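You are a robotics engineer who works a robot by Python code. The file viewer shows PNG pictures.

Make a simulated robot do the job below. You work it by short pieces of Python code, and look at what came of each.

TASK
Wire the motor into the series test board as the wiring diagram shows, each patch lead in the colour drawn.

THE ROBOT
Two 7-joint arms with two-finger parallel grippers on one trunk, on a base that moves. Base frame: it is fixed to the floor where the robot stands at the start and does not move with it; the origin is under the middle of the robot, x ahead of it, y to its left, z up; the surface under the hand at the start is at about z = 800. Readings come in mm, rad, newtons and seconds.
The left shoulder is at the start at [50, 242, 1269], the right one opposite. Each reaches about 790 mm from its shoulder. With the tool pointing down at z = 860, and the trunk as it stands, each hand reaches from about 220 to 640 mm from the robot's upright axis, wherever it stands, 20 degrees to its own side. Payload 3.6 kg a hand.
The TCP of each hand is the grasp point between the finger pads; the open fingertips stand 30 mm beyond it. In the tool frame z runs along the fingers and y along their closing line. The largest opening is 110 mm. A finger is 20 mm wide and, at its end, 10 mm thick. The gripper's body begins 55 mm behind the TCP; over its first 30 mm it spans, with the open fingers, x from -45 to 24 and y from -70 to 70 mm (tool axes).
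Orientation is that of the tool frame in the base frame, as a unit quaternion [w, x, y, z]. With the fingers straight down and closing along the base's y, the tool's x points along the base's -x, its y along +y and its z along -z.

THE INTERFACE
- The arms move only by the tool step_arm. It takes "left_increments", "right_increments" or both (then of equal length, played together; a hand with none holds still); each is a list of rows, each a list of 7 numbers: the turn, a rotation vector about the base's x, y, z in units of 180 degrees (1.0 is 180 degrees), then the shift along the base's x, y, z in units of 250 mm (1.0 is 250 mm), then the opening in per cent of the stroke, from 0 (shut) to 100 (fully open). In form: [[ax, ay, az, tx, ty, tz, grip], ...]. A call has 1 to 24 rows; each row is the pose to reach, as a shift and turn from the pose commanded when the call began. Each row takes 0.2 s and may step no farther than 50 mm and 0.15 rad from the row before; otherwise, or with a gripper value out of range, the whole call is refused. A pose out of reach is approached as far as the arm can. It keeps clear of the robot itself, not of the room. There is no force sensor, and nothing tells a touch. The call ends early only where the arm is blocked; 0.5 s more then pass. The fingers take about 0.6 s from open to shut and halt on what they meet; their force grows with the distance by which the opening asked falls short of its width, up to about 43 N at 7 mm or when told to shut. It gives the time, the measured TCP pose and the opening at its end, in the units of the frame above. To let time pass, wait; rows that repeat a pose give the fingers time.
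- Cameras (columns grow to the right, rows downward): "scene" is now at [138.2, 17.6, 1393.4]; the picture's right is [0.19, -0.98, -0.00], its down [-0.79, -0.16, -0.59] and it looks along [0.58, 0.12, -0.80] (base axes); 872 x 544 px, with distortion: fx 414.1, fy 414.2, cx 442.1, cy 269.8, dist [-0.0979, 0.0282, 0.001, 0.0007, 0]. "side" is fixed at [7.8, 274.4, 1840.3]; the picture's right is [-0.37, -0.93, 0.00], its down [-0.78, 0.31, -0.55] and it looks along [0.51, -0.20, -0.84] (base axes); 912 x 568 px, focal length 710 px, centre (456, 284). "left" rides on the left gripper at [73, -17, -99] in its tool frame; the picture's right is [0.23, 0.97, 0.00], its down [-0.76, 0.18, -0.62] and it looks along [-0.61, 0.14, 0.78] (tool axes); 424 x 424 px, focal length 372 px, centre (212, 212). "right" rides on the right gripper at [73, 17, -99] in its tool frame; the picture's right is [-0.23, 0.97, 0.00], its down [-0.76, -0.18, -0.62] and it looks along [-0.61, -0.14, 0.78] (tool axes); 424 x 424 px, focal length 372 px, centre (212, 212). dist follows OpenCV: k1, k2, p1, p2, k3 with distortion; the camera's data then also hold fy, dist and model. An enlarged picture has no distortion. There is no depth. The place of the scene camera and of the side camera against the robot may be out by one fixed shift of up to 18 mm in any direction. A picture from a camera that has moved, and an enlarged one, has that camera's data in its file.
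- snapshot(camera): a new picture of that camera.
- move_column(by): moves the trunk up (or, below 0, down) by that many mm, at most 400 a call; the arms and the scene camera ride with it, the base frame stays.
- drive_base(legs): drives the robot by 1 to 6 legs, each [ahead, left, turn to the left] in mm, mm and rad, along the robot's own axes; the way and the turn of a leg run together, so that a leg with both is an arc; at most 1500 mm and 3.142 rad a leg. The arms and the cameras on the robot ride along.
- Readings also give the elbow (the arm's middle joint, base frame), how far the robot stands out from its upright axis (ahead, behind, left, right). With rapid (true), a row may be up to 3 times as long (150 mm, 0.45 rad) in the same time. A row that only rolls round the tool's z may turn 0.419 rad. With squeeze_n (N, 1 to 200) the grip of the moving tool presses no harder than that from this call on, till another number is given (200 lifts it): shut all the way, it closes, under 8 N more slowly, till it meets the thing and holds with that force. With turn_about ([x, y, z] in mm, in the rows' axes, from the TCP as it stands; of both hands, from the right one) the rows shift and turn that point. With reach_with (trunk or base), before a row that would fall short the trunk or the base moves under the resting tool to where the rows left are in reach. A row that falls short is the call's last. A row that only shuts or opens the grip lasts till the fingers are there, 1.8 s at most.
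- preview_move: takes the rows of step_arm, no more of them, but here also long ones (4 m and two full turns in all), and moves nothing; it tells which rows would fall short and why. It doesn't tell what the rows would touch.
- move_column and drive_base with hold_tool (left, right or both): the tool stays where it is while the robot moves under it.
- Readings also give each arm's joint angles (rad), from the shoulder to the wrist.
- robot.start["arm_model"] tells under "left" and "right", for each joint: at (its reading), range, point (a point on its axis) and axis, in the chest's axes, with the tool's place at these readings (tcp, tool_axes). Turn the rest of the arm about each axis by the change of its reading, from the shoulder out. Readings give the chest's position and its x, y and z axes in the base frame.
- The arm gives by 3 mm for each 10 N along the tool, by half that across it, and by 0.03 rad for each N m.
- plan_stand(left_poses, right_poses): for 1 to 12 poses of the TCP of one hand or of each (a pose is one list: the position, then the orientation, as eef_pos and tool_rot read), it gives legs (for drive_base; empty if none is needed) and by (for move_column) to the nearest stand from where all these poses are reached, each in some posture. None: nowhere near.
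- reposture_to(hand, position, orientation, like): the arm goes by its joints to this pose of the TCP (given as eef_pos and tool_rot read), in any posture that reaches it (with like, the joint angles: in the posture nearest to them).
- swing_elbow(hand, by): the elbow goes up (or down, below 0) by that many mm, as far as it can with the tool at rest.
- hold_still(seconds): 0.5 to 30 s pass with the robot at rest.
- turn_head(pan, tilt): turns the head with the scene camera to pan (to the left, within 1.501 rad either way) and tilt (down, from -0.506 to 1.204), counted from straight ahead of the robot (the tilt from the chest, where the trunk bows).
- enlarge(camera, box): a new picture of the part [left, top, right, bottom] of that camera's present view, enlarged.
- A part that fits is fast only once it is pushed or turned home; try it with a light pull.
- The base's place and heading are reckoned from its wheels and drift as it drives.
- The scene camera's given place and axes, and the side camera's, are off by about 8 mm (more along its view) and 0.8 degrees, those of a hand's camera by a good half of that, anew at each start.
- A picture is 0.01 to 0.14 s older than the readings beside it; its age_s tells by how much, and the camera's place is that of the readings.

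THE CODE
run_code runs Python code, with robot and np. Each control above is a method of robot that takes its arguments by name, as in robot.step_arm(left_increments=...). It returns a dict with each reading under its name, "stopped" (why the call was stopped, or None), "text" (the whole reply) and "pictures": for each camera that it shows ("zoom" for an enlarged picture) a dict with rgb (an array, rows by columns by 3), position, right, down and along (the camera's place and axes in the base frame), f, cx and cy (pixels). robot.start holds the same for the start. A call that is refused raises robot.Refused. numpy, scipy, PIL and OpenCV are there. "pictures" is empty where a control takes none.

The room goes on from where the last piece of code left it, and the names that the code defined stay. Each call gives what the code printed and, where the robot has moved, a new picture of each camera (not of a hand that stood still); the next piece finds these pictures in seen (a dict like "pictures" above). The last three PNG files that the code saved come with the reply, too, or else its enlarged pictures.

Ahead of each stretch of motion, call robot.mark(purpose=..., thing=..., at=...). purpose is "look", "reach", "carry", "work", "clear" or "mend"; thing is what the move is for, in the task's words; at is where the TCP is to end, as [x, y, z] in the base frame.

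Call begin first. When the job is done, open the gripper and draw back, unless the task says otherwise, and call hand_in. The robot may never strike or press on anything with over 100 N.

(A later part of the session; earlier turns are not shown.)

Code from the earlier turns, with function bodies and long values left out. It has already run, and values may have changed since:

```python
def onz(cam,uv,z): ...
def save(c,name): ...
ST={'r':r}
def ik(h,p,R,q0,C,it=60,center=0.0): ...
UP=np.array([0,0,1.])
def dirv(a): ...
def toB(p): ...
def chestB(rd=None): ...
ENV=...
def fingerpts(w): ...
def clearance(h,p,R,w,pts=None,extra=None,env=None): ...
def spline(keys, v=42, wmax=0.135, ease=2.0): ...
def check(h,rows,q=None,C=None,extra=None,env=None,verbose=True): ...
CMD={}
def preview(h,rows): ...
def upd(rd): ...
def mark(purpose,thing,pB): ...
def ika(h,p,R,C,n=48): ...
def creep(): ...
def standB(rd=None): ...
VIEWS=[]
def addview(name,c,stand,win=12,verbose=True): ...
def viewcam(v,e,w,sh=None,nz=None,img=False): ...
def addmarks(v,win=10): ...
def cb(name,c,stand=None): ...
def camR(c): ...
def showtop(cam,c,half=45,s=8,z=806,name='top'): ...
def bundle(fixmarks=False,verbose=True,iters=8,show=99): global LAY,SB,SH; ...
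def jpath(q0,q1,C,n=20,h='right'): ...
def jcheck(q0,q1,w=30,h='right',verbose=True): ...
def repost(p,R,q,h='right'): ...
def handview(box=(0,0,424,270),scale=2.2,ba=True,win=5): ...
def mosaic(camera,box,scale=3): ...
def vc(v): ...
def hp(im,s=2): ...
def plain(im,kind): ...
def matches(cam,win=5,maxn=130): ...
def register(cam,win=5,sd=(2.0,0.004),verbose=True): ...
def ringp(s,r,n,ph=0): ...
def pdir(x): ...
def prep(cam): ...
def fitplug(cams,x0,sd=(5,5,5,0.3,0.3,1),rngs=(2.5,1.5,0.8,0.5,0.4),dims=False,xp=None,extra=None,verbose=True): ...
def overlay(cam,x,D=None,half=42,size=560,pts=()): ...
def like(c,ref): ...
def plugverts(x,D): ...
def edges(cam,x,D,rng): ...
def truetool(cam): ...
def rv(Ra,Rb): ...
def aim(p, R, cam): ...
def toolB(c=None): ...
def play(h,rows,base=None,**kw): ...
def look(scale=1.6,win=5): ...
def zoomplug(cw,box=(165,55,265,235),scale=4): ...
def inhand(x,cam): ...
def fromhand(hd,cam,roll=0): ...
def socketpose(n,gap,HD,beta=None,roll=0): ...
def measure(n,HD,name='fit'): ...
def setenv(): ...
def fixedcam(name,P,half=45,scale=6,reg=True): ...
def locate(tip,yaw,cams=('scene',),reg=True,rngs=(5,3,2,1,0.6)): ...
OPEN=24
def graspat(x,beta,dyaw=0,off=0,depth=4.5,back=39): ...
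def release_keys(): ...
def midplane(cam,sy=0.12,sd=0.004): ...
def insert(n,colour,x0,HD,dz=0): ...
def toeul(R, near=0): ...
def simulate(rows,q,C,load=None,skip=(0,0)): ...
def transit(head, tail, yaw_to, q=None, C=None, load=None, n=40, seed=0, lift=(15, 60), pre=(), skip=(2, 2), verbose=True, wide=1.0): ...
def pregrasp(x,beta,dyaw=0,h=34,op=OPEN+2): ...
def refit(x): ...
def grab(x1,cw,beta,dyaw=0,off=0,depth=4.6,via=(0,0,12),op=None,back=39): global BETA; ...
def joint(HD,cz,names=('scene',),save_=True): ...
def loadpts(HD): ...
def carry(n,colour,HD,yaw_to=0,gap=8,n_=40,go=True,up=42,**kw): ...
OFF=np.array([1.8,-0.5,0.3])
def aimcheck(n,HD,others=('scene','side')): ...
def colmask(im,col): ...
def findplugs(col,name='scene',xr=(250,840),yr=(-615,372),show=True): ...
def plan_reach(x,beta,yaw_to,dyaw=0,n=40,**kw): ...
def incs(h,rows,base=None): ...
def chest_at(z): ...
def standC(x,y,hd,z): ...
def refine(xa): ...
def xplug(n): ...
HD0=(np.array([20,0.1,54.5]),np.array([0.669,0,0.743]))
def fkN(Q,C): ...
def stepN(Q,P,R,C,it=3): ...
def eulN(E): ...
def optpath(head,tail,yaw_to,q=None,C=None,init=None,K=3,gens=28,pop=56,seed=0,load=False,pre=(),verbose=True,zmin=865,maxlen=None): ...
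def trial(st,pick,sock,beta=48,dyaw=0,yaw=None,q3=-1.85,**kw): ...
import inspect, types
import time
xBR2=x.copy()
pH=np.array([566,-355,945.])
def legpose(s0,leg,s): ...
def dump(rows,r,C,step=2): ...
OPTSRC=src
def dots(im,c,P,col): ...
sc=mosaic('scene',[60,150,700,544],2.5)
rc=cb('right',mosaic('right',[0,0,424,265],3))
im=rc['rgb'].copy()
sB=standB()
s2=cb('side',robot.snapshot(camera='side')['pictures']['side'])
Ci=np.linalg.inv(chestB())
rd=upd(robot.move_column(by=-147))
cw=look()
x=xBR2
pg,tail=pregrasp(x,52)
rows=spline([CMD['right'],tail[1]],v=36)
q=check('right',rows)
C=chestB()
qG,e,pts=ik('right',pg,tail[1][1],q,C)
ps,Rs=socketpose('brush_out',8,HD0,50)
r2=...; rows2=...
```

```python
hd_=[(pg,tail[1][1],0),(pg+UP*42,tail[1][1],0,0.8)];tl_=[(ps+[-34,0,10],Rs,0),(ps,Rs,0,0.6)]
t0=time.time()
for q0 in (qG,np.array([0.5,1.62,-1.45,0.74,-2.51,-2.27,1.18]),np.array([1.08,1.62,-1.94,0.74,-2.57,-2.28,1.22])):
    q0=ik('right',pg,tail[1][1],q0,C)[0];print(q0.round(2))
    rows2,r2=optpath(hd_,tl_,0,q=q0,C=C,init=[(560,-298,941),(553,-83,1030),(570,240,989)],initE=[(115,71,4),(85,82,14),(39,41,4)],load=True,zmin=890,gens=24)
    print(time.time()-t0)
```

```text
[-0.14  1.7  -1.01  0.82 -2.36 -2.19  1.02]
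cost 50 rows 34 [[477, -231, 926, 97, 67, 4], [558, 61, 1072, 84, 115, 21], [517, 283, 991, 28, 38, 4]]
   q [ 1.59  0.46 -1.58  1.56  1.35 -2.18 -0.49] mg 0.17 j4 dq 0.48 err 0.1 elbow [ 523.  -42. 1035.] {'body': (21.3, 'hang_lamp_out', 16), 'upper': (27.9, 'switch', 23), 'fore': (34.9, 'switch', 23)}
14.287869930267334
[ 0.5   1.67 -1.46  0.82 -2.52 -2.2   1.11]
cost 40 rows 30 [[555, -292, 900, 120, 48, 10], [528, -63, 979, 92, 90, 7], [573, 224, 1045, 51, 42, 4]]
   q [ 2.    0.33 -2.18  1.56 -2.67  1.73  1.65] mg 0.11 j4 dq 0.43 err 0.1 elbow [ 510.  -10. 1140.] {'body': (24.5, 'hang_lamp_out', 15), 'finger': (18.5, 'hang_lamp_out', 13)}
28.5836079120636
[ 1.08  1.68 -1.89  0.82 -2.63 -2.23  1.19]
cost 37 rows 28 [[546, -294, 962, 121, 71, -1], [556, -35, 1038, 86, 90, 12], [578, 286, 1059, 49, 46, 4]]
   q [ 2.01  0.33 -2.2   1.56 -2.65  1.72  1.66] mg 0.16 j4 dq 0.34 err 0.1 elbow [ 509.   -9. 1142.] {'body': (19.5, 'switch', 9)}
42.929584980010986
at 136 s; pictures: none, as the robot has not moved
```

```python
Q,E,Mg=ika('right',*CMD['right'][:2],C,72)
for q_,e_,m_ in zip(Q,E,Mg):
    if q_[5]<0 and q_[2]<0: print(q_.round(2),np.round(e_),np.round(m_,2))
print(toB(ST['r']['right_elbow']))
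```

```text
[-0.91  2.25 -1.37  1.26 -1.05 -2.78  0.92] [ 543. -237. 1164.] 0.08
[-0.83  2.24 -1.35  1.26 -1.21 -2.67  0.86] [ 539. -244. 1174.] 0.2
[-0.76  2.23 -1.34  1.26 -1.34 -2.57  0.82] [ 534. -251. 1184.] 0.29
[-0.68  2.22 -1.34  1.26 -1.46 -2.5   0.8 ] [ 528. -259. 1193.] 0.35
[-0.6   2.21 -1.33  1.26 -1.56 -2.43  0.8 ] [ 523. -268. 1202.] 0.36
[-0.51  2.19 -1.32  1.26 -1.66 -2.37  0.8 ] [ 516. -277. 1209.] 0.37
[-0.43  2.18 -1.32  1.26 -1.75 -2.32  0.81] [ 510. -287. 1215.] 0.38
[-0.35  2.17 -1.32  1.26 -1.84 -2.27  0.83] [ 503. -297. 1221.] 0.4
[-0.26  2.16 -1.32  1.26 -1.92 -2.23  0.85] [ 495. -307. 1225.] 0.41
[-0.17  2.14 -1.32  1.26 -2.   -2.2   0.88] [ 487. -318. 1228.] 0.42
[-0.08  2.13 -1.32  1.26 -2.08 -2.17  0.92] [ 480. -328. 1230.] 0.43
[ 0.01  2.12 -1.33  1.26 -2.15 -2.15  0.96] [ 472. -339. 1231.] 0.45
[ 0.1   2.11 -1.33  1.26 -2.22 -2.13  1.  ] [ 464. -349. 1230.] 0.46
[ 0.19  2.1  -1.34  1.26 -2.29 -2.12  1.04] [ 456. -360. 1229.] 0.47
[ 0.29  2.09 -1.36  1.26 -2.36 -2.11  1.09] [ 448. -370. 1226.] 0.48
[ 0.39  2.08 -1.37  1.26 -2.42 -2.11  1.15] [ 440. -380. 1223.] 0.44
[ 0.49  2.07 -1.39  1.26 -2.48 -2.11  1.2 ] [ 432. -390. 1218.] 0.38
[ 0.6   2.06 -1.41  1.26 -2.54 -2.12  1.26] [ 424. -399. 1212.] 0.32
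[ 0.7   2.05 -1.43  1.26 -2.59 -2.13  1.32] [ 417. -408. 1205.] 0.27
[ 0.81  2.04 -1.45  1.26 -2.64 -2.15  1.38] [ 410. -416. 1197.] 0.22
[ 0.92  2.04 -1.48  1.26 -2.69 -2.17  1.45] [ 404. -424. 1188.] 0.17
[ 1.03  2.03 -1.5   1.26 -2.73 -2.2   1.52] [ 398. -431. 1178.] 0.13
[ 1.14  2.03 -1.53  1.26 -2.77 -2.23  1.59] [ 392. -437. 1168.] 0.09
[ 1.25  2.03 -1.56  1.26 -2.8  -2.27  1.66] [ 387. -443. 1157.] 0.06
[ 1.36  2.03 -1.59  1.26 -2.83 -2.32  1.74] [ 382. -447. 1145.] 0.03
[ 1.47  2.03 -1.62  1.26 -2.85 -2.37  1.82] [ 379. -451. 1133.] 0.01
[ 1.8   2.04 -1.69  1.26 -2.86 -2.57  2.11] [ 371. -457. 1094.] 0.0
[ 1.91  2.05 -1.72  1.26 -2.83 -2.67  2.23] [ 369. -457. 1081.] 0.03
[ 2.01  2.06 -1.74  1.26 -2.78 -2.78  2.37] [ 369. -456. 1067.] 0.08
[ 475.52  -335.505 1229.26 ]
at 136 s; pictures: none, as the robot has not moved
```

```python
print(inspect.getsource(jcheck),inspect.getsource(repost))
q0=np.array(ST['r']['right_joint angles'])
q1=ik('right',tail[1][0],tail[1][1],np.array([1.08,1.75,-1.8,0.85,-2.63,-2.3,1.3]),C)[0];print(q1.round(2))
jcheck(q0,q1,28)
for s in np.linspace(0,1,7):
    p,R,pts,_=fkN((q0+(q1-q0)*s)[None],C);print(p[0].round(),np.round(toeul(R[0])),(fingerpts(28)@R[0].T+p[0])[:,2].min().round())
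```

```text
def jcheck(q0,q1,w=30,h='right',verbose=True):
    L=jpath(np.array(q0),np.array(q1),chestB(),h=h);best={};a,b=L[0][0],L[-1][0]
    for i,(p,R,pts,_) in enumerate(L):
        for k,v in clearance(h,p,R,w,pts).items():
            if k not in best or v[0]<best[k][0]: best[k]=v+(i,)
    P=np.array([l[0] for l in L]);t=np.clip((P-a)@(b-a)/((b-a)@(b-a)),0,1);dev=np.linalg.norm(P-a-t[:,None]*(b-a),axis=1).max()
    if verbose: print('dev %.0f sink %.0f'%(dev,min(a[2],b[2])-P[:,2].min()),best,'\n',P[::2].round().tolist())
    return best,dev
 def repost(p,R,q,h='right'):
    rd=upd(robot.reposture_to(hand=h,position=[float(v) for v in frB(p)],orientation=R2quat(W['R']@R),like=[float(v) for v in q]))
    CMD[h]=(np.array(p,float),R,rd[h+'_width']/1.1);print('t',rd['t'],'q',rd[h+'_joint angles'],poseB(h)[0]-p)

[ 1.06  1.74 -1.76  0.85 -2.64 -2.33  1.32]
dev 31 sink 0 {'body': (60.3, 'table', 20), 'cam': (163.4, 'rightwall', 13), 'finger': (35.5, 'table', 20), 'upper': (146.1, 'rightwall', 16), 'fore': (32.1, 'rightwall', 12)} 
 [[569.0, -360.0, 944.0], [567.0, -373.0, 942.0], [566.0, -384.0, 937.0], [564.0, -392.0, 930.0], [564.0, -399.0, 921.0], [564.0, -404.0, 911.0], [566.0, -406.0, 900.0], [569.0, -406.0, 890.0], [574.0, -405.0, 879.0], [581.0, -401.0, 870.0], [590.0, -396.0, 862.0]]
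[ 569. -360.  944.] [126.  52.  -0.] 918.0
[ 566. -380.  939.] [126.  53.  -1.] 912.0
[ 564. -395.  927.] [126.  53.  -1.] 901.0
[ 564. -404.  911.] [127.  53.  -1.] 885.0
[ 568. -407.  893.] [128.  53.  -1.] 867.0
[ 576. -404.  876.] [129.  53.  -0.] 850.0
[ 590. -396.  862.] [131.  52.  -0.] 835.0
at 136 s; pictures: none, as the robot has not moved
```

```python
mark('reach','blue patch lead',pg)
repost(tail[1][0],tail[1][1],q1);CMD['right']=(*toolB(),OPEN+2);print(CMD['right'][0],tail[1][0],toeul(CMD['right'][1]))
x1,qq,cw=refit(x);print(qq)
```

```text
t 138.2 q [0.846, 1.738, -1.63, 0.846, -2.574, -2.32, 1.271] [ 0.461  0.783 -1.29 ]
[ 588.719 -394.475  862.069] [ 589.639 -395.847  861.85 ] [130.774  52.223   0.161]
reg board 0 table 69 med 0.02 in 67 shift [ 0.2 -1.4 -0.2] rot [-0.7 -0.4  0.3]
plug tip [ 549.97 -349.89  806.  ] yaw/pitch/roll [130.8  -0.1   1. ] n 127/136 med 0.031 sd [0.09 0.09 0.14]
true-cmd [ 0.6 -2.   0. ]
127
at 138 s; pictures: scene, right, side, pre.png
```

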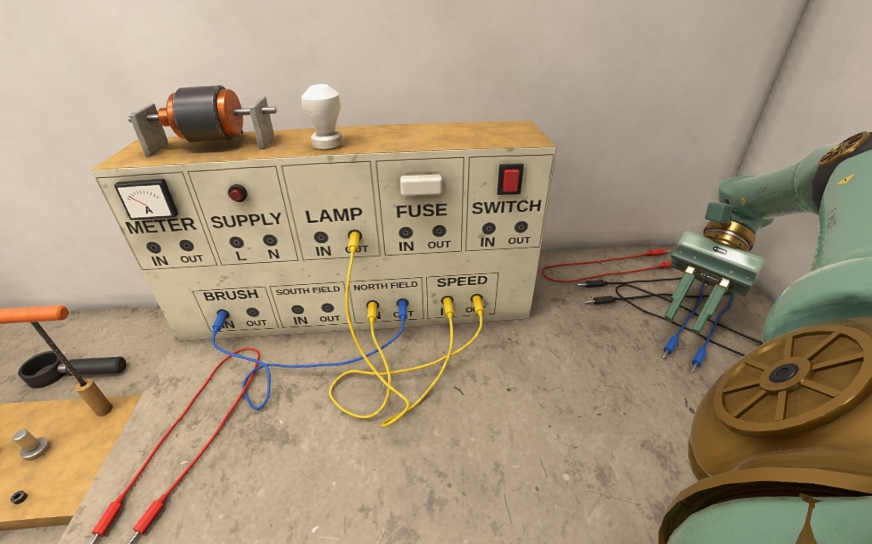

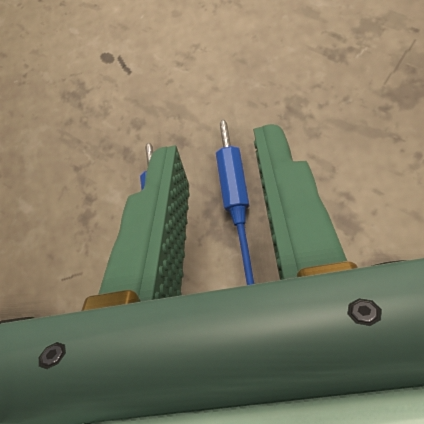

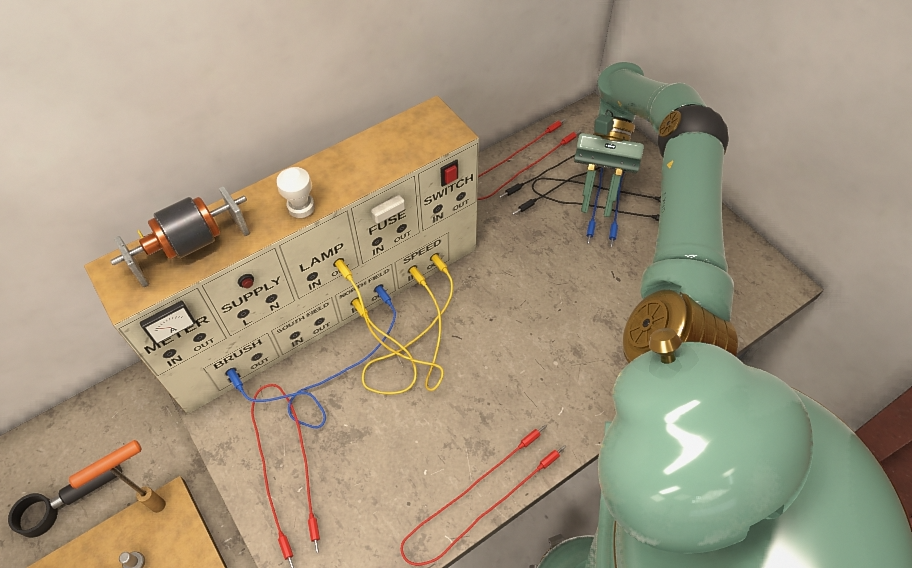

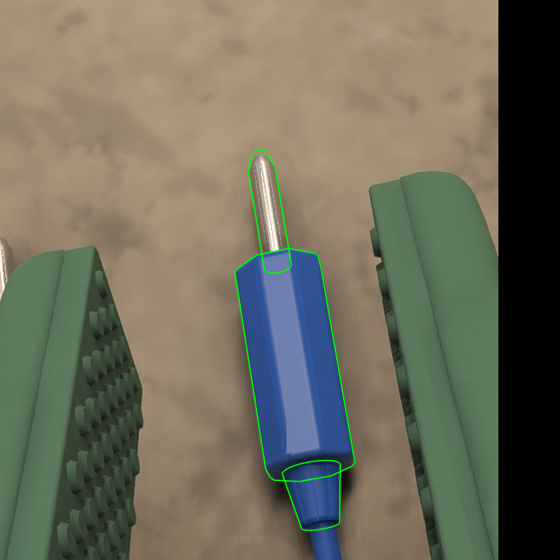

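```python
HD=grab(x1,cw,52,depth=4.6)
HD=joint(HD,ST['cz'])
```

```text
t 140.0 right at [ 584.8 -390.3  828.8] track [-0.8 -0.5  1.1] [-3. -4. -2.] w 10.5 q [0.81, 1.68, -1.69, 0.83, -2.59, -2.21, 1.14] elbow [ 466. -393. 1099.]
reg board 0 table 51 med 0.02 in 48 shift [ 0.5 -1.3  0. ] rot [ 0.5  0.6 -0.8]
off [-0.6 -0.3  1.4] lowest 802.7
plug tip [ 549.75 -349.92  806.01] yaw/pitch/roll [130.3  -0.    0.2] n 73/81 med 0.028 sd [0.09 0.09 0.1 ]
plug tip [ 549.99 -350.23  806.3 ] yaw/pitch/roll [130.5  -1.2   1.1] n 75/79 med 0.015 sd [0.18 0.18 0.5 ]
plug tip [ 549.8  -350.04  806.17] yaw/pitch/roll [130.4  -0.2   0.6] n 73/76 med 0.020 sd [0.13 0.12 0.25]
flat True (array([16.077,  0.22 , 57.606]), array([0.615, 0.004, 0.788]))
reg board 37 table 70 med 0.03 in 107 shift [-0.4 -0.4  0.4] rot [ 0.3 -0.1  0.2]
plug tip [ 549.77 -350.03  805.57] yaw/pitch/roll [130.5  -1.6   1.2] n 166/177 med 0.037 sd [0.04 0.05 0.12]
(array([15.616,  0.205, 58.   ]), array([0.596, 0.003, 0.803]))
at 140 s; pictures: scene, right, side, fit.png, joint.png
```

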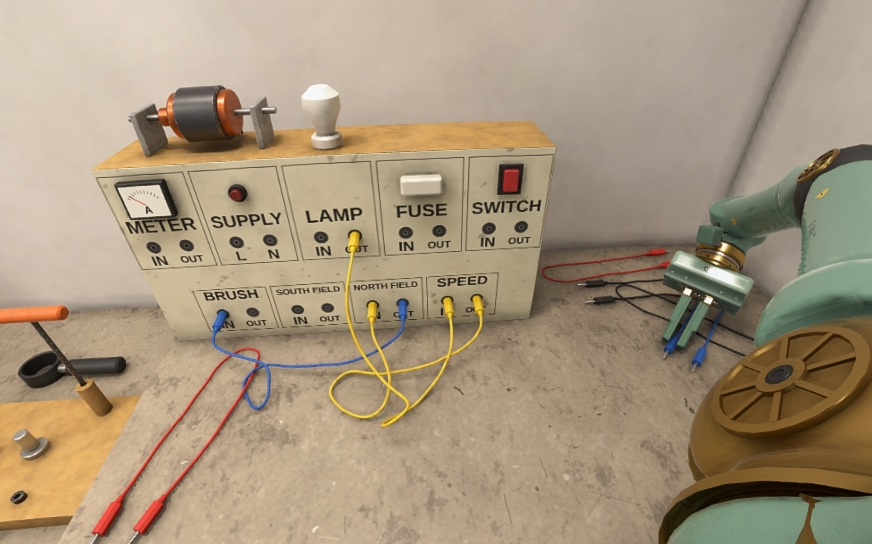

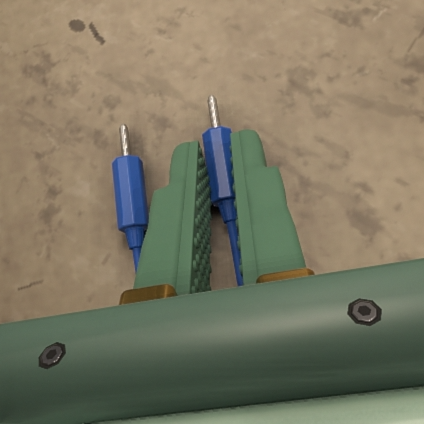

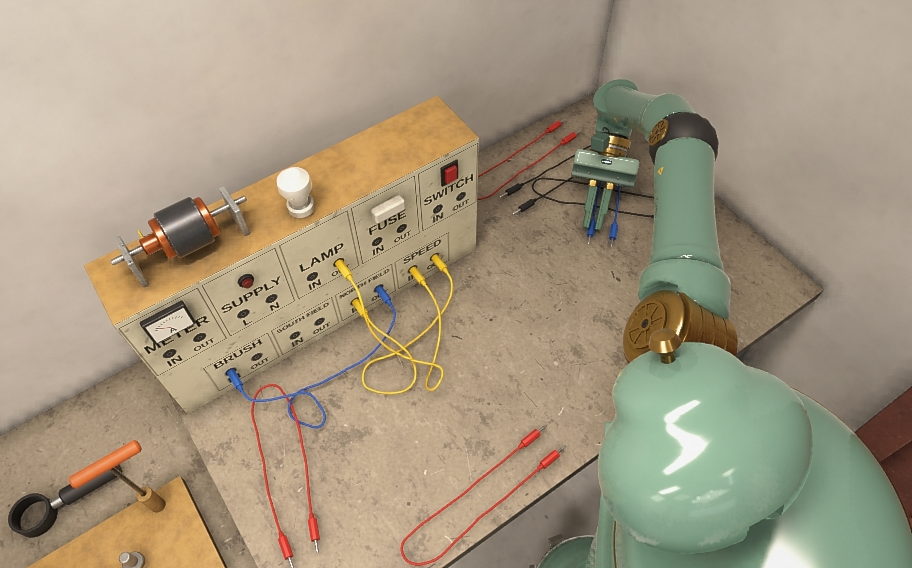

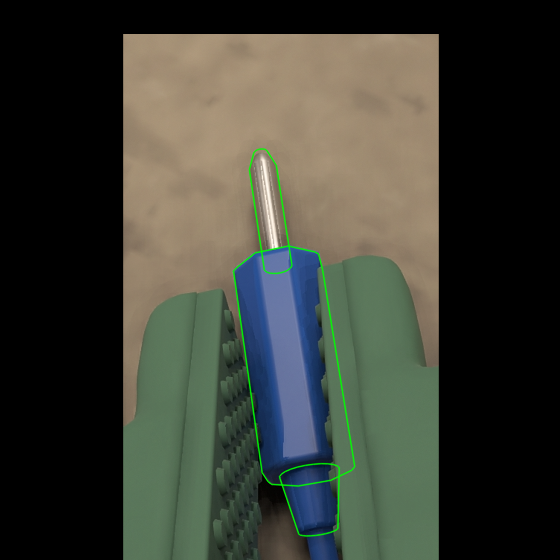

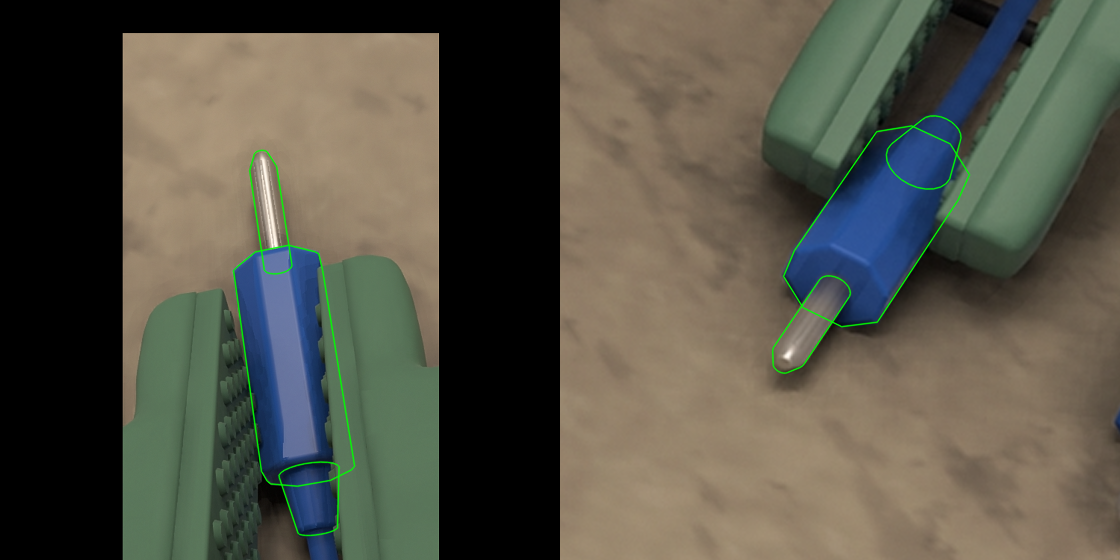

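```python
def plan_carry(n,HD,init,initE=None,beta=None,up=42,yaw_to=0,dumpit=True,**kw):
    ps,Rs=socketpose(n,8,HD,beta);ps=ps+OFF;pc,Rc,_=CMD['right']
    rows,r=optpath([(pc,Rc,0),(pc+UP*up,Rc,0,0.8)],[(ps+[-34,0,10],Rs,0),(ps,Rs,0,0.6)],yaw_to,init=init,initE=initE,load=True,**kw)
    if r and dumpit: dump(rows,r,chestB(),3)
    print(preview('right',rows));ST['rows']=rows;ST['ps']=ps;return rows,r
def go_carry(n,colour,rows=None):
    mark('carry','%s patch lead to %s'%(colour,n.upper().replace('_',' ')),ST['ps']+[26,0,0]);return play('right',rows or ST['rows'])
print(OFF)
rows,r=plan_carry('brush_out',HD,[(546,-294,962),(545,-45,1038),(560,250,1020)],[(121,71,-1),(86,88,12),(49,46,4)],zmin=890,gens=34)
```

```text
[ 1.8 -0.5  0.3]
cost 35 rows 28 [[554, -260, 964, 111, 65, 4], [549, -42, 1032, 88, 89, 15], [582, 278, 1036, 47, 47, 5]]
   q [ 2.07  0.25 -2.32  1.58 -2.64  1.7   1.77] mg 0.15 j4 dq 0.35 err 0.1 elbow [ 496.    7. 1156.] {'body': (23.7, 'switch', 9)}
0 [ 586. -390.  837.] [131.  52.  -0.] el [ 462. -394. 1104.] wr [ 684. -503.  954.] [ 0.8  1.7 -1.7  0.9 -2.6 -2.2  1.2]
3 [ 570. -338.  927.] [123.  57.   1.] el [ 415. -418. 1179.] wr [ 657. -472. 1030.] [ 0.9  2.  -1.5  1.3 -2.6 -2.1  1.4]
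6 [ 552. -215.  985.] [105.  71.   6.] el [ 369. -435. 1203.] wr [ 607. -386. 1046.] [ 1.   2.2 -1.5  1.8 -2.6 -1.6  1.6]
9 [ 549.  -90. 1027.] [93. 87. 14.] el [ 365. -449. 1166.] wr [ 561. -280. 1036.] [ 1.3  2.1 -1.5  2.1 -2.5 -1.   1.5]
12 [ 554.   48. 1034.] [79. 83. 14.] el [ 441. -413. 1097.] wr [ 522. -138. 1056.] [ 1.7  1.8 -1.6  2.4 -2.4 -0.   1. ]
15 [ 569.  185. 1036.] [66. 64. 10.] el [ 540. -264. 1135.] wr [ 512.   24. 1118.] [ 2.1  1.2 -1.9  2.2 -2.5  0.7  1. ]
18 [ 582.  277. 1036.] [48. 47.  5.] el [ 536. -118. 1195.] wr [ 496.  167. 1165.] [ 2.2  0.7 -1.9  1.8 -2.3  1.2  1. ]
21 [574. 262. 988.] [24. 50.  2.] el [ 514.  -63. 1213.] wr [ 443.  199. 1111.] [ 2.3  0.5 -2.1  1.8 -2.6  1.5  1.4]
24 [561. 237. 896.] [ 1. 53.  0.] el [ 488.   10. 1176.] wr [ 409.  233. 1010.] [ 2.1  0.2 -2.3  1.7 -2.6  1.8  1.8]
27 [594. 235. 872.] [ 0. 53. -0.] el [ 496.    7. 1156.] wr [442. 235. 986.] [ 2.1  0.3 -2.3  1.6 -2.6  1.7  1.8]
every row is in reach
at 140 s; pictures: scene, side
```

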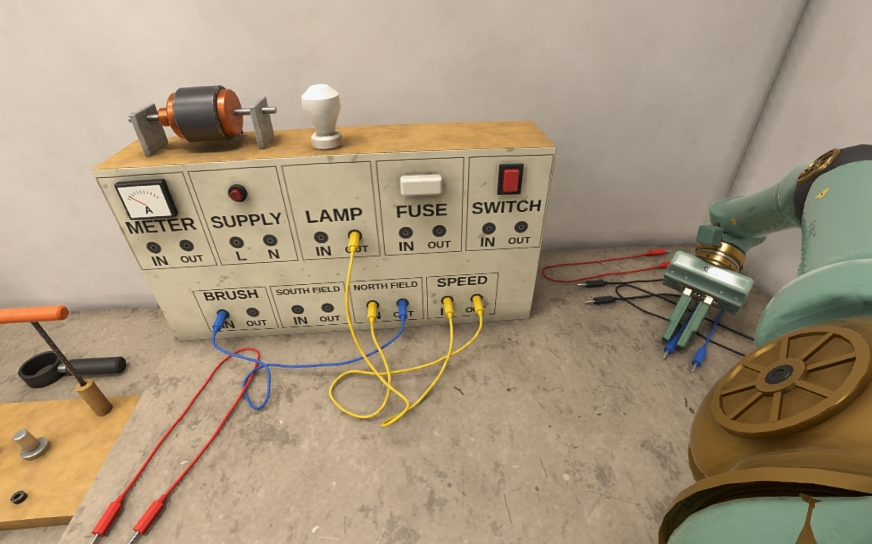

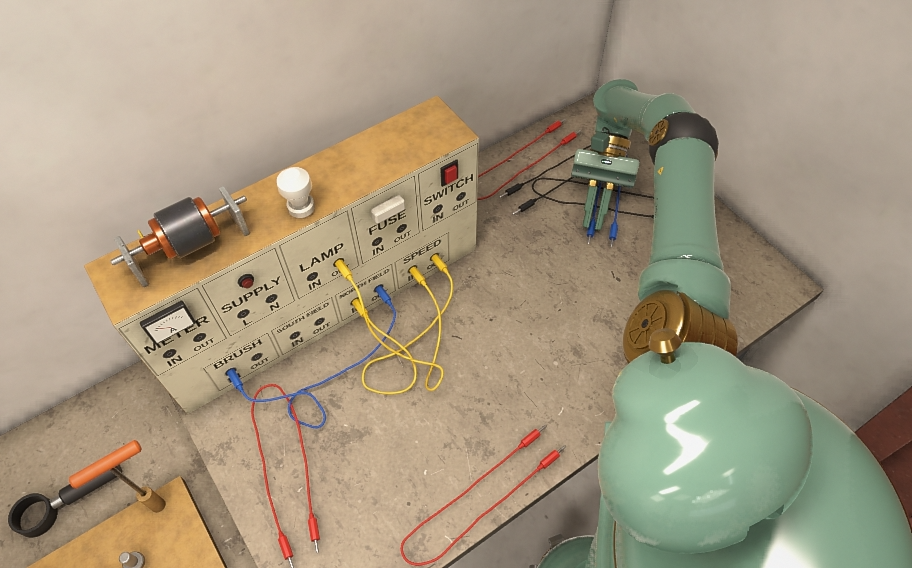

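```python
src=OPTSRC.replace("initE=None,wz=930)","initE=None,wz=930,xcost=None)")
src=src.replace("            Sc=S[:,6:]","            if xcost is not None: c+=xcost(P,i)\n            Sc=S[:,6:]")
OPTSRC=src;exec(src,globals())
ENV['switch']=((627,-152,1000),(657,-101,1070))
rows,r=plan_carry('brush_out',HD,[(540,-260,964),(535,-42,1032),(550,200,1020)],[(111,65,4),(88,89,15),(55,50,5)],zmin=890,gens=40,xcost=lambda P,i:0.05*np.clip(P[:,1]-238,0,None))
```

```text
cost 35 rows 28 [[519, -241, 948, 104, 62, 0], [543, -52, 1007, 87, 93, 7], [588, 209, 1035, 50, 50, 6]]
   q [ 2.06  0.27 -2.3   1.58 -2.67  1.73  1.75] mg 0.15 j4 dq 0.37 err 0.1 elbow [ 498.    5. 1151.] {'body': (20.6, 'fuse', 13)}
0 [ 586. -390.  837.] [131.  52.  -0.] el [ 462. -394. 1104.] wr [ 684. -503.  954.] [ 0.8  1.7 -1.7  0.9 -2.6 -2.2  1.2]
3 [ 555. -340.  914.] [121.  55.  -0.] el [ 409. -417. 1194.] wr [ 635. -474. 1023.] [ 0.8  2.  -1.5  1.4 -2.6 -2.   1.3]
6 [ 520. -216.  958.] [102.  66.   0.] el [ 346. -433. 1231.] wr [ 555. -386. 1036.] [ 1.   2.3 -1.5  2.  -2.6 -1.4  1.3]
9 [ 534. -109.  994.] [92. 87.  5.] el [ 350. -459. 1150.] wr [ 543. -299. 1005.] [ 1.4  2.1 -1.7  2.1 -2.5 -1.   1.3]
12 [ 556.   25. 1018.] [79. 86.  7.] el [ 420. -428. 1082.] wr [ 521. -162. 1031.] [ 1.9  1.9 -1.9  2.4 -2.5 -0.1  0.9]
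15 [ 577.  139. 1030.] [66. 64.  6.] el [ 522. -309. 1131.] wr [ 516.  -20. 1112.] [ 2.3  1.3 -2.1  2.3 -2.5  0.7  0.9]
18 [ 588.  212. 1034.] [47. 50.  6.] el [ 539. -187. 1197.] wr [ 498.   96. 1156.] [ 2.4  0.9 -2.1  2.  -2.4  1.1  1.1]
21 [577. 227. 981.] [24. 51.  3.] el [ 520.  -91. 1220.] wr [ 443.  161. 1100.] [ 2.3  0.6 -2.2  1.9 -2.6  1.5  1.6]
24 [561. 235. 894.] [ 1. 53.  0.] el [ 491.    7. 1171.] wr [ 409.  232. 1008.] [ 2.1  0.2 -2.3  1.7 -2.7  1.8  1.8]
27 [594. 235. 872.] [ 0. 53. -0.] el [ 498.    5. 1151.] wr [442. 235. 986.] [ 2.1  0.3 -2.3  1.6 -2.7  1.7  1.8]
right hand would fall short: row 21, 22, 23, 24 (row 21: joint 1, 2 at its end (1 is at the shoulder); short by 31.0 mm and 0.14 rad; another posture of the arm reaches the last pose; with reach_with the robot looks for a place from which the rows are in reach)
at 140 s; pictures: scene, side
```

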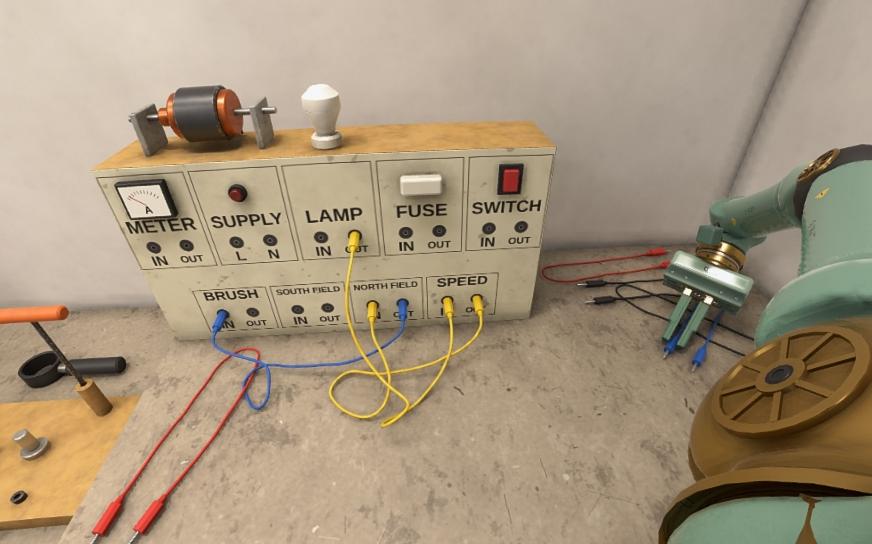

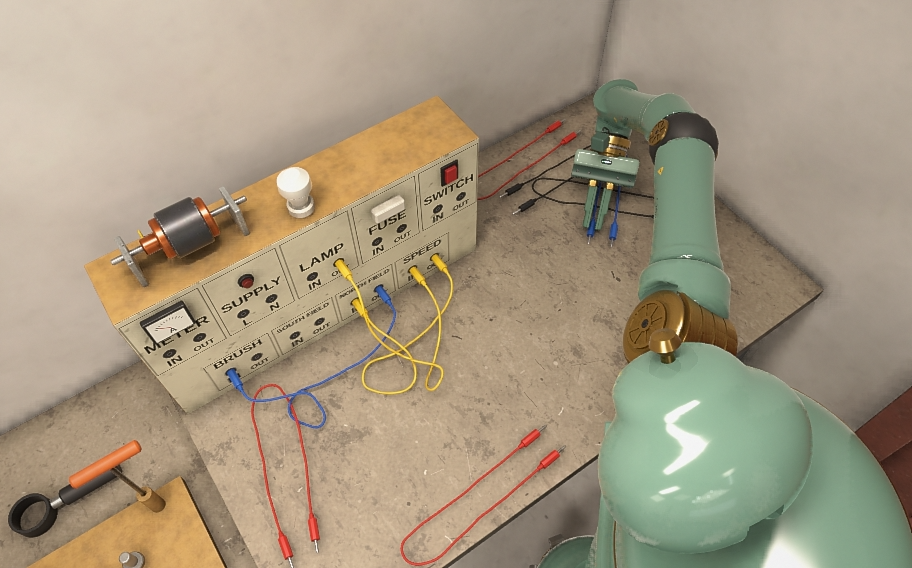

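```python
src=OPTSRC.replace("xcost=None)","xcost=None,q6=None)")
src=src.replace("            Sc=S[:,6:]","            if q6 is not None: c+=6*np.clip(Q[:,5]-q6,0,None)\n            Sc=S[:,6:]")
OPTSRC=src;exec(src,globals())
xc=lambda P,i:0.05*np.clip(P[:,1]-238,0,None)
cand=[]
rows,r=plan_carry('brush_out',HD,[(545,-250,930),(510,-60,900),(490,130,900)],[(100,66,2),(80,85,2),(55,76,2)],zmin=885,gens=36,xcost=xc,q6=-0.55,bmax=90);cand.append(rows)
rows,r=plan_carry('brush_out',HD,[(530,-250,960),(535,-40,1040),(550,190,1040)],[(100,70,2),(82,100,5),(50,85,5)],zmin=885,gens=36,xcost=xc,q6=-0.55,bmax=100);cand.append(rows)
```

```text
cost 36 rows 30 [[533, -209, 946, 110, 82, 3], [497, 18, 925, 80, 93, 8], [509, 213, 942, 76, 79, -5]]
   q [ 1.86  0.39 -2.    1.58  1.44 -1.98 -0.36] mg 0.15 j4 dq 0.42 err 0.1 elbow [ 519.  -20. 1100.] {'body': (20.4, 'hang_lamp_out', 13), 'upper': (32.2, 'switch', 17)}
0 [ 586. -390.  837.] [131.  52.  -0.] el [ 462. -394. 1104.] wr [ 684. -503.  954.] [ 0.8  1.7 -1.7  0.9 -2.6 -2.2  1.2]
3 [ 569. -339.  917.] [125.  62.   1.] el [ 423. -420. 1152.] wr [ 667. -475. 1006.] [ 1.   1.9 -1.6  1.2 -2.5 -2.3  1.5]
6 [ 534. -215.  946.] [111.  81.   3.] el [ 388. -439. 1164.] wr [ 602. -390.  975.] [ 1.1  2.  -1.7  1.7 -2.5 -1.8  1.4]
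9 [506. -79. 933.] [90. 90.  6.] el [ 389. -445. 1129.] wr [ 507. -269.  932.] [ 1.4  2.  -1.9  2.2 -2.3 -1.   0.8]
12 [498.  61. 927.] [79. 92.  6.] el [ 484. -369. 1075.] wr [ 461. -125.  920.] [ 1.7  1.6 -2.3  2.4 -1.3 -0.8 -0.3]
15 [506. 199. 941.] [77. 82. -4.] el [ 552. -225. 1101.] wr [461.  16. 968.] [ 1.9  1.1 -2.2  2.2 -0.4 -0.9 -0.9]
18 [516. 223. 937.] [62. 71. -4.] el [ 555. -157. 1130.] wr [427.  68. 999.] [ 2.   0.8 -2.2  2.2  0.3 -1.2 -1. ]
21 [523. 230. 925.] [39. 63. -2.] el [ 542.  -84. 1136.] wr [ 388.  127. 1010.] [ 2.   0.6 -2.1  2.1  0.9 -1.7 -0.6]
24 [534. 234. 908.] [15. 57. -1.] el [ 523.  -30. 1127.] wr [ 380.  194. 1011.] [ 2.   0.4 -2.   1.9  1.4 -2.1 -0.3]
27 [567. 235. 880.] [ 0. 53. -0.] el [ 514.  -11. 1108.] wr [415. 235. 993.] [ 1.9  0.4 -2.   1.6  1.5 -2.1 -0.3]
every row is in reach
cost 36 rows 30 [[544, -205, 972, 105, 79, 2], [544, 0, 1047, 81, 110, 6], [593, 158, 1069, 66, 95, 1]]
   q [ 1.78  0.42 -1.89  1.58  1.4  -2.07 -0.37] mg 0.15 j4 dq 0.42 err 0.1 elbow [ 522.  -27. 1078.] {'body': (20.9, 'hang_lamp_out', 14), 'upper': (40.1, 'switch', 22)}
0 [ 586. -390.  837.] [131.  52.  -0.] el [ 462. -394. 1104.] wr [ 684. -503.  954.] [ 0.8  1.7 -1.7  0.9 -2.6 -2.2  1.2]
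3 [ 570. -341.  920.] [124.  59.   0.] el [ 419. -419. 1165.] wr [ 662. -476. 1018.] [ 0.9  2.  -1.5  1.2 -2.6 -2.2  1.5]
6 [ 545. -225.  964.] [108.  76.   2.] el [ 373. -442. 1181.] wr [ 602. -400. 1009.] [ 1.1  2.1 -1.6  1.7 -2.5 -1.7  1.5]
9 [ 544. -119. 1009.] [94. 95.  4.] el [ 360. -456. 1143.] wr [ 556. -308.  992.] [ 1.4  2.1 -1.7  2.1 -2.4 -1.2  1.3]
12 [ 544.    1. 1047.] [ 81. 110.   6.] el [ 417. -430. 1081.] wr [ 508. -174.  982.] [ 1.8  1.9 -2.   2.3 -1.8 -0.8  0.4]
15 [ 585.  130. 1067.] [ 70. 100.   2.] el [ 514. -328. 1098.] wr [ 521.  -46. 1034.] [ 2.   1.4 -2.   2.3 -0.7 -0.7 -0.7]
18 [ 589.  186. 1052.] [52. 85.  0.] el [ 547. -236. 1136.] wr [ 474.   36. 1070.] [ 2.1  1.1 -2.   2.3  0.3 -1.2 -1. ]
21 [ 579.  210. 1005.] [32. 72.  0.] el [ 552. -136. 1140.] wr [ 427.  114. 1065.] [ 2.   0.8 -1.9  2.1  0.9 -1.8 -0.7]
24 [567. 228. 942.] [11. 60.  0.] el [ 534.  -52. 1118.] wr [ 407.  195. 1038.] [ 1.9  0.5 -1.9  1.9  1.4 -2.2 -0.4]
27 [568. 235. 878.] [ 0. 53. -0.] el [ 518.  -19. 1085.] wr [416. 235. 991.] [ 1.8  0.4 -1.9  1.6  1.5 -2.2 -0.3]
every row is in reach
at 140 s; pictures: scene, side
```

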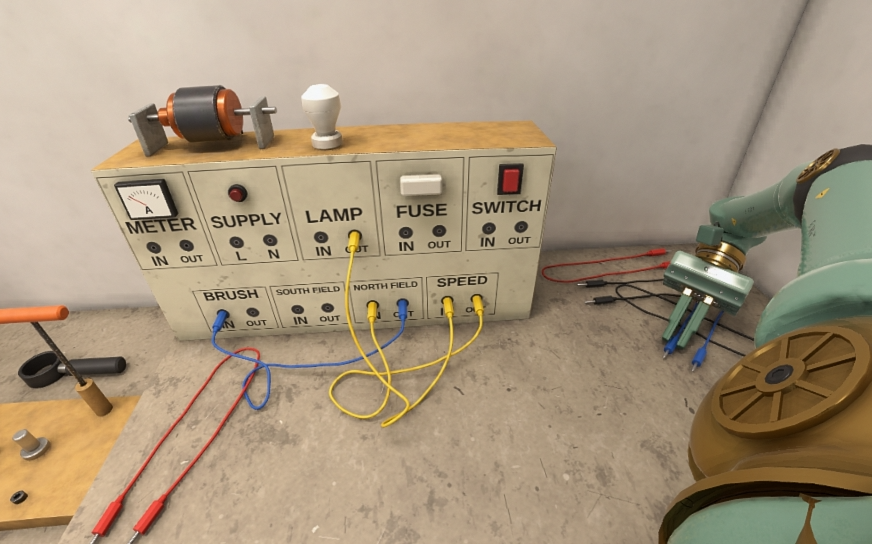

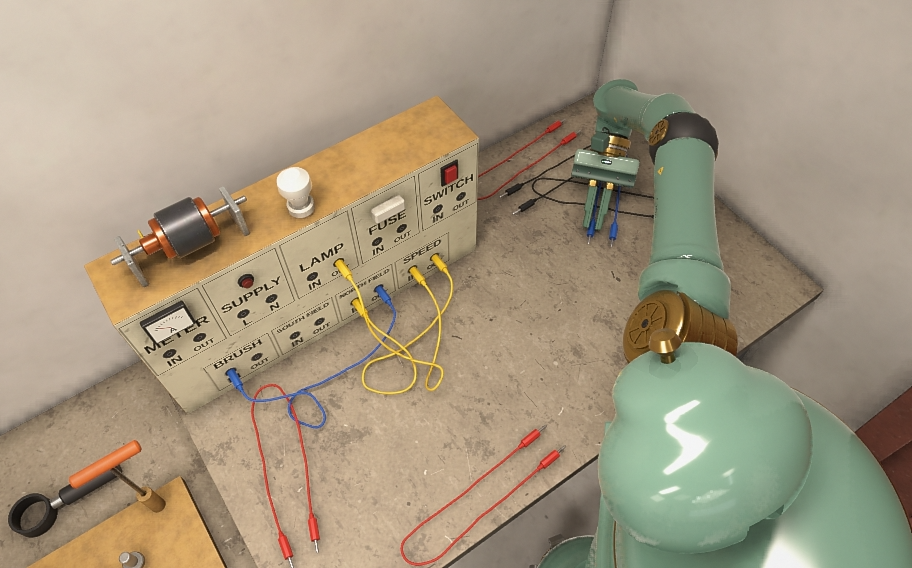

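```python
if go_carry('brush_out','blue',cand[0]):
    x0,xa=aimcheck('brush_out',HD)
```

```text
t 147.4 right at [595.4 233.4 870.7] track [ 1.  -2.1 -1.5] [-5. -0. -2.] w 10.5 q [1.59, 0.45, -1.62, 1.58, 1.3, -2.22, -0.43] elbow [ 519.  -41. 1031.]
reg board 49 table 5 med 0.03 in 54 shift [-0.4 -1.3 -0. ] rot [ 1.6  0.8 -0. ]
plug tip [650.74 232.45 849.24] yaw/pitch/roll [ 0.3  1.  -0. ] n 83/96 med 0.058 sd [0.24 0.09 0.44]
expected [650.11 232.08 848.89] [-0.2 -0. ] to socket [6.39 3.84 0.96] true-cmd [-0.2 -3.1 -1.2]
reg board 57 table 39 med 0.04 in 94 shift [-0.1 -0.4  0.4] rot [0.3 0.3 0.4]
at 147 s; pictures: scene, right, side, aim.png
```

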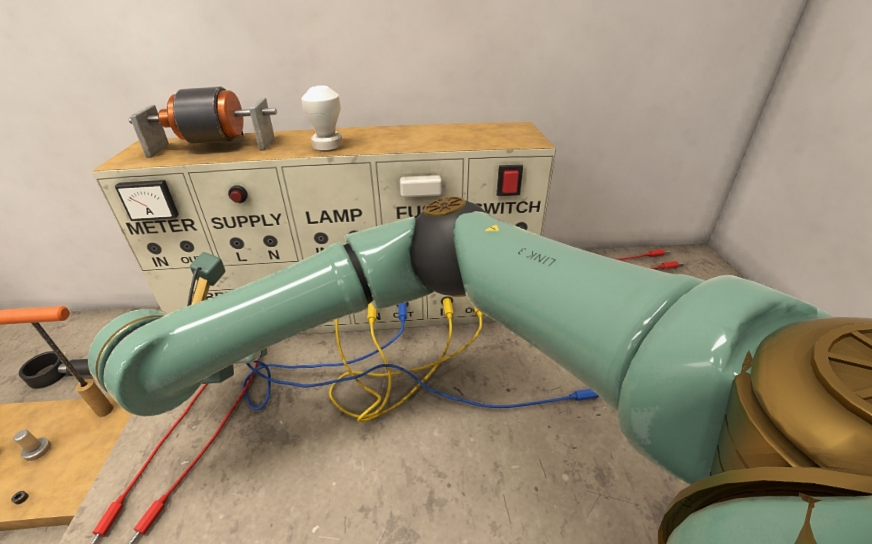

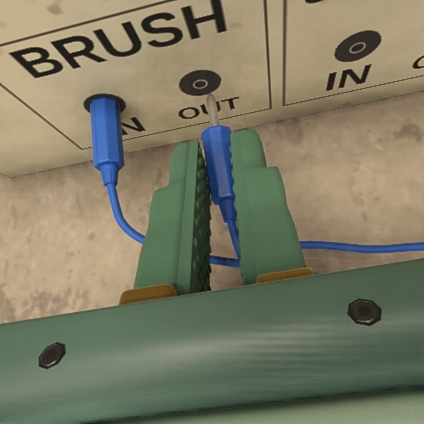

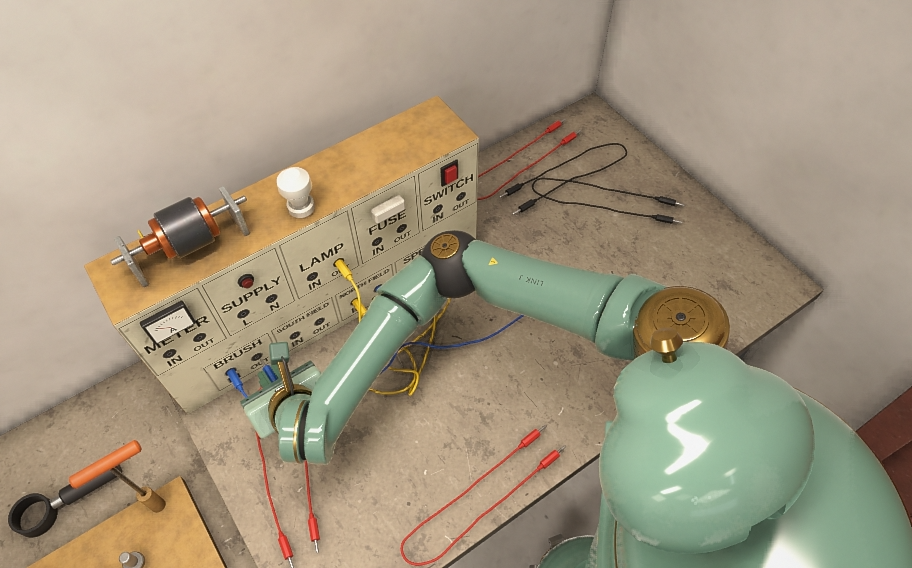

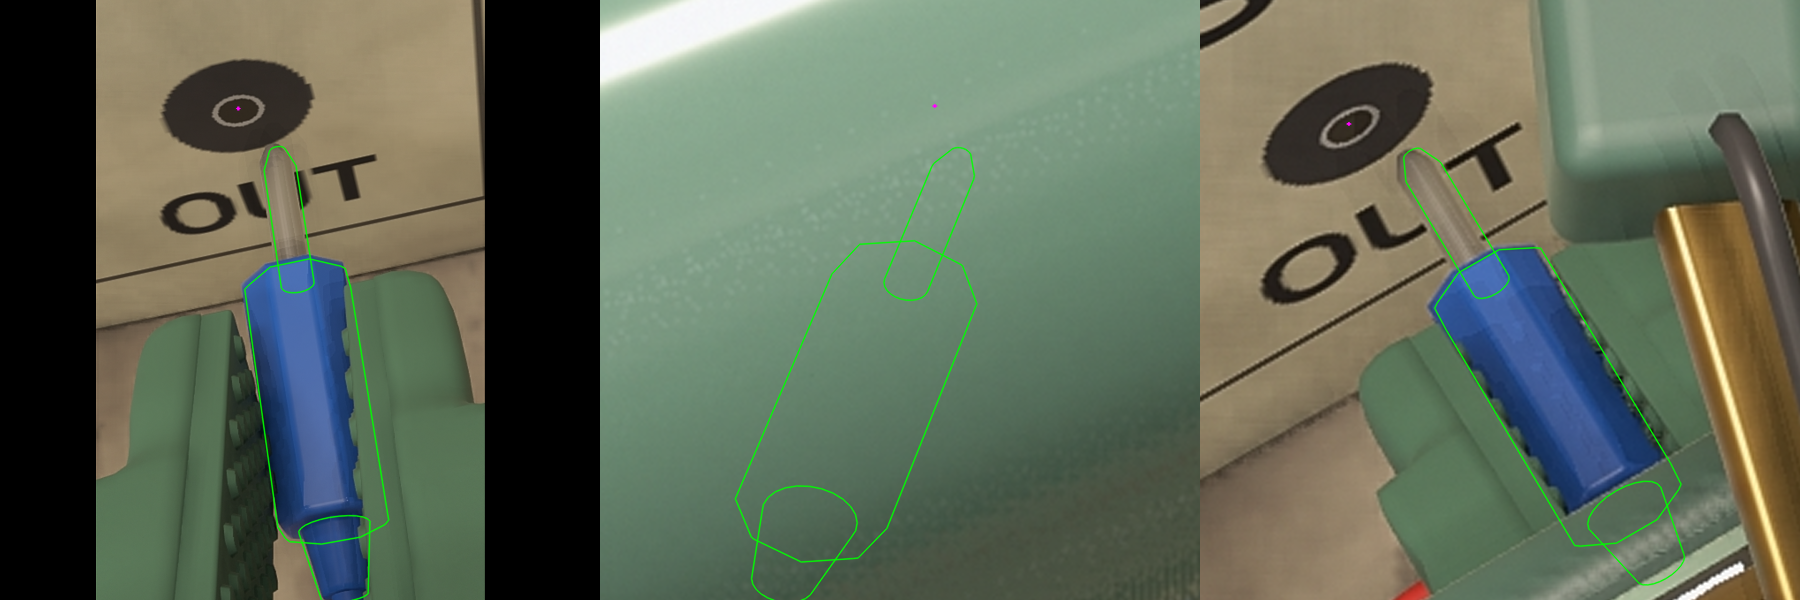

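```python
ST['cs']=[ST['cs'][0],ST['cs'][2]]
x0,HD=refine(xa);print(x0,HD)
if abs(x0[2]-849)<1 and abs(x0[1]-232.3)<0.6: insert('brush_out','blue',x0,HD)
```

```text
plug tip [650.96 232.57 848.93] yaw/pitch/roll [0.3 1.4 0.5] n 117/138 med 0.065 sd [0.18 0.07 0.35]
[650.964 232.567 848.93    0.006   0.024   0.008] (array([16.156, -0.284, 58.66 ]), array([ 0.616, -0.006,  0.788]))
t 148.6 right at [606.7 237.8 871. ] track [ 0.8 -1.  -2.1] [-6.  9. -2.] w 10.5 q [1.59, 0.45, -1.62, 1.54, 1.27, -2.17, -0.49] elbow [ 523.  -41. 1032.]
reg board 52 table 9 med 0.03 in 61 shift [-1.2 -2.1  0.6] rot [ 1.2 -0.1 -0.8]
entered: depth 4.9 (by plug 5.1) side 0.1 up -0.5
t 150.3 right at [619.4 237.5 872.5] track [ 2.2 -1.3 -0.6] [-6.  6. -2.] w 10.5 q [1.59, 0.46, -1.62, 1.51, 1.23, -2.12, -0.55] elbow [ 527.  -44. 1034.]
reg board 57 table 6 med 0.02 in 63 shift [ 0.  -1.9 -0.8] rot [2.7 0.5 1.1]
after pull: depth 18.74 (by plug 18.35) side 0.4 up -0.2
at 150 s; pictures: scene, right, side, aim.png, ins.png
```

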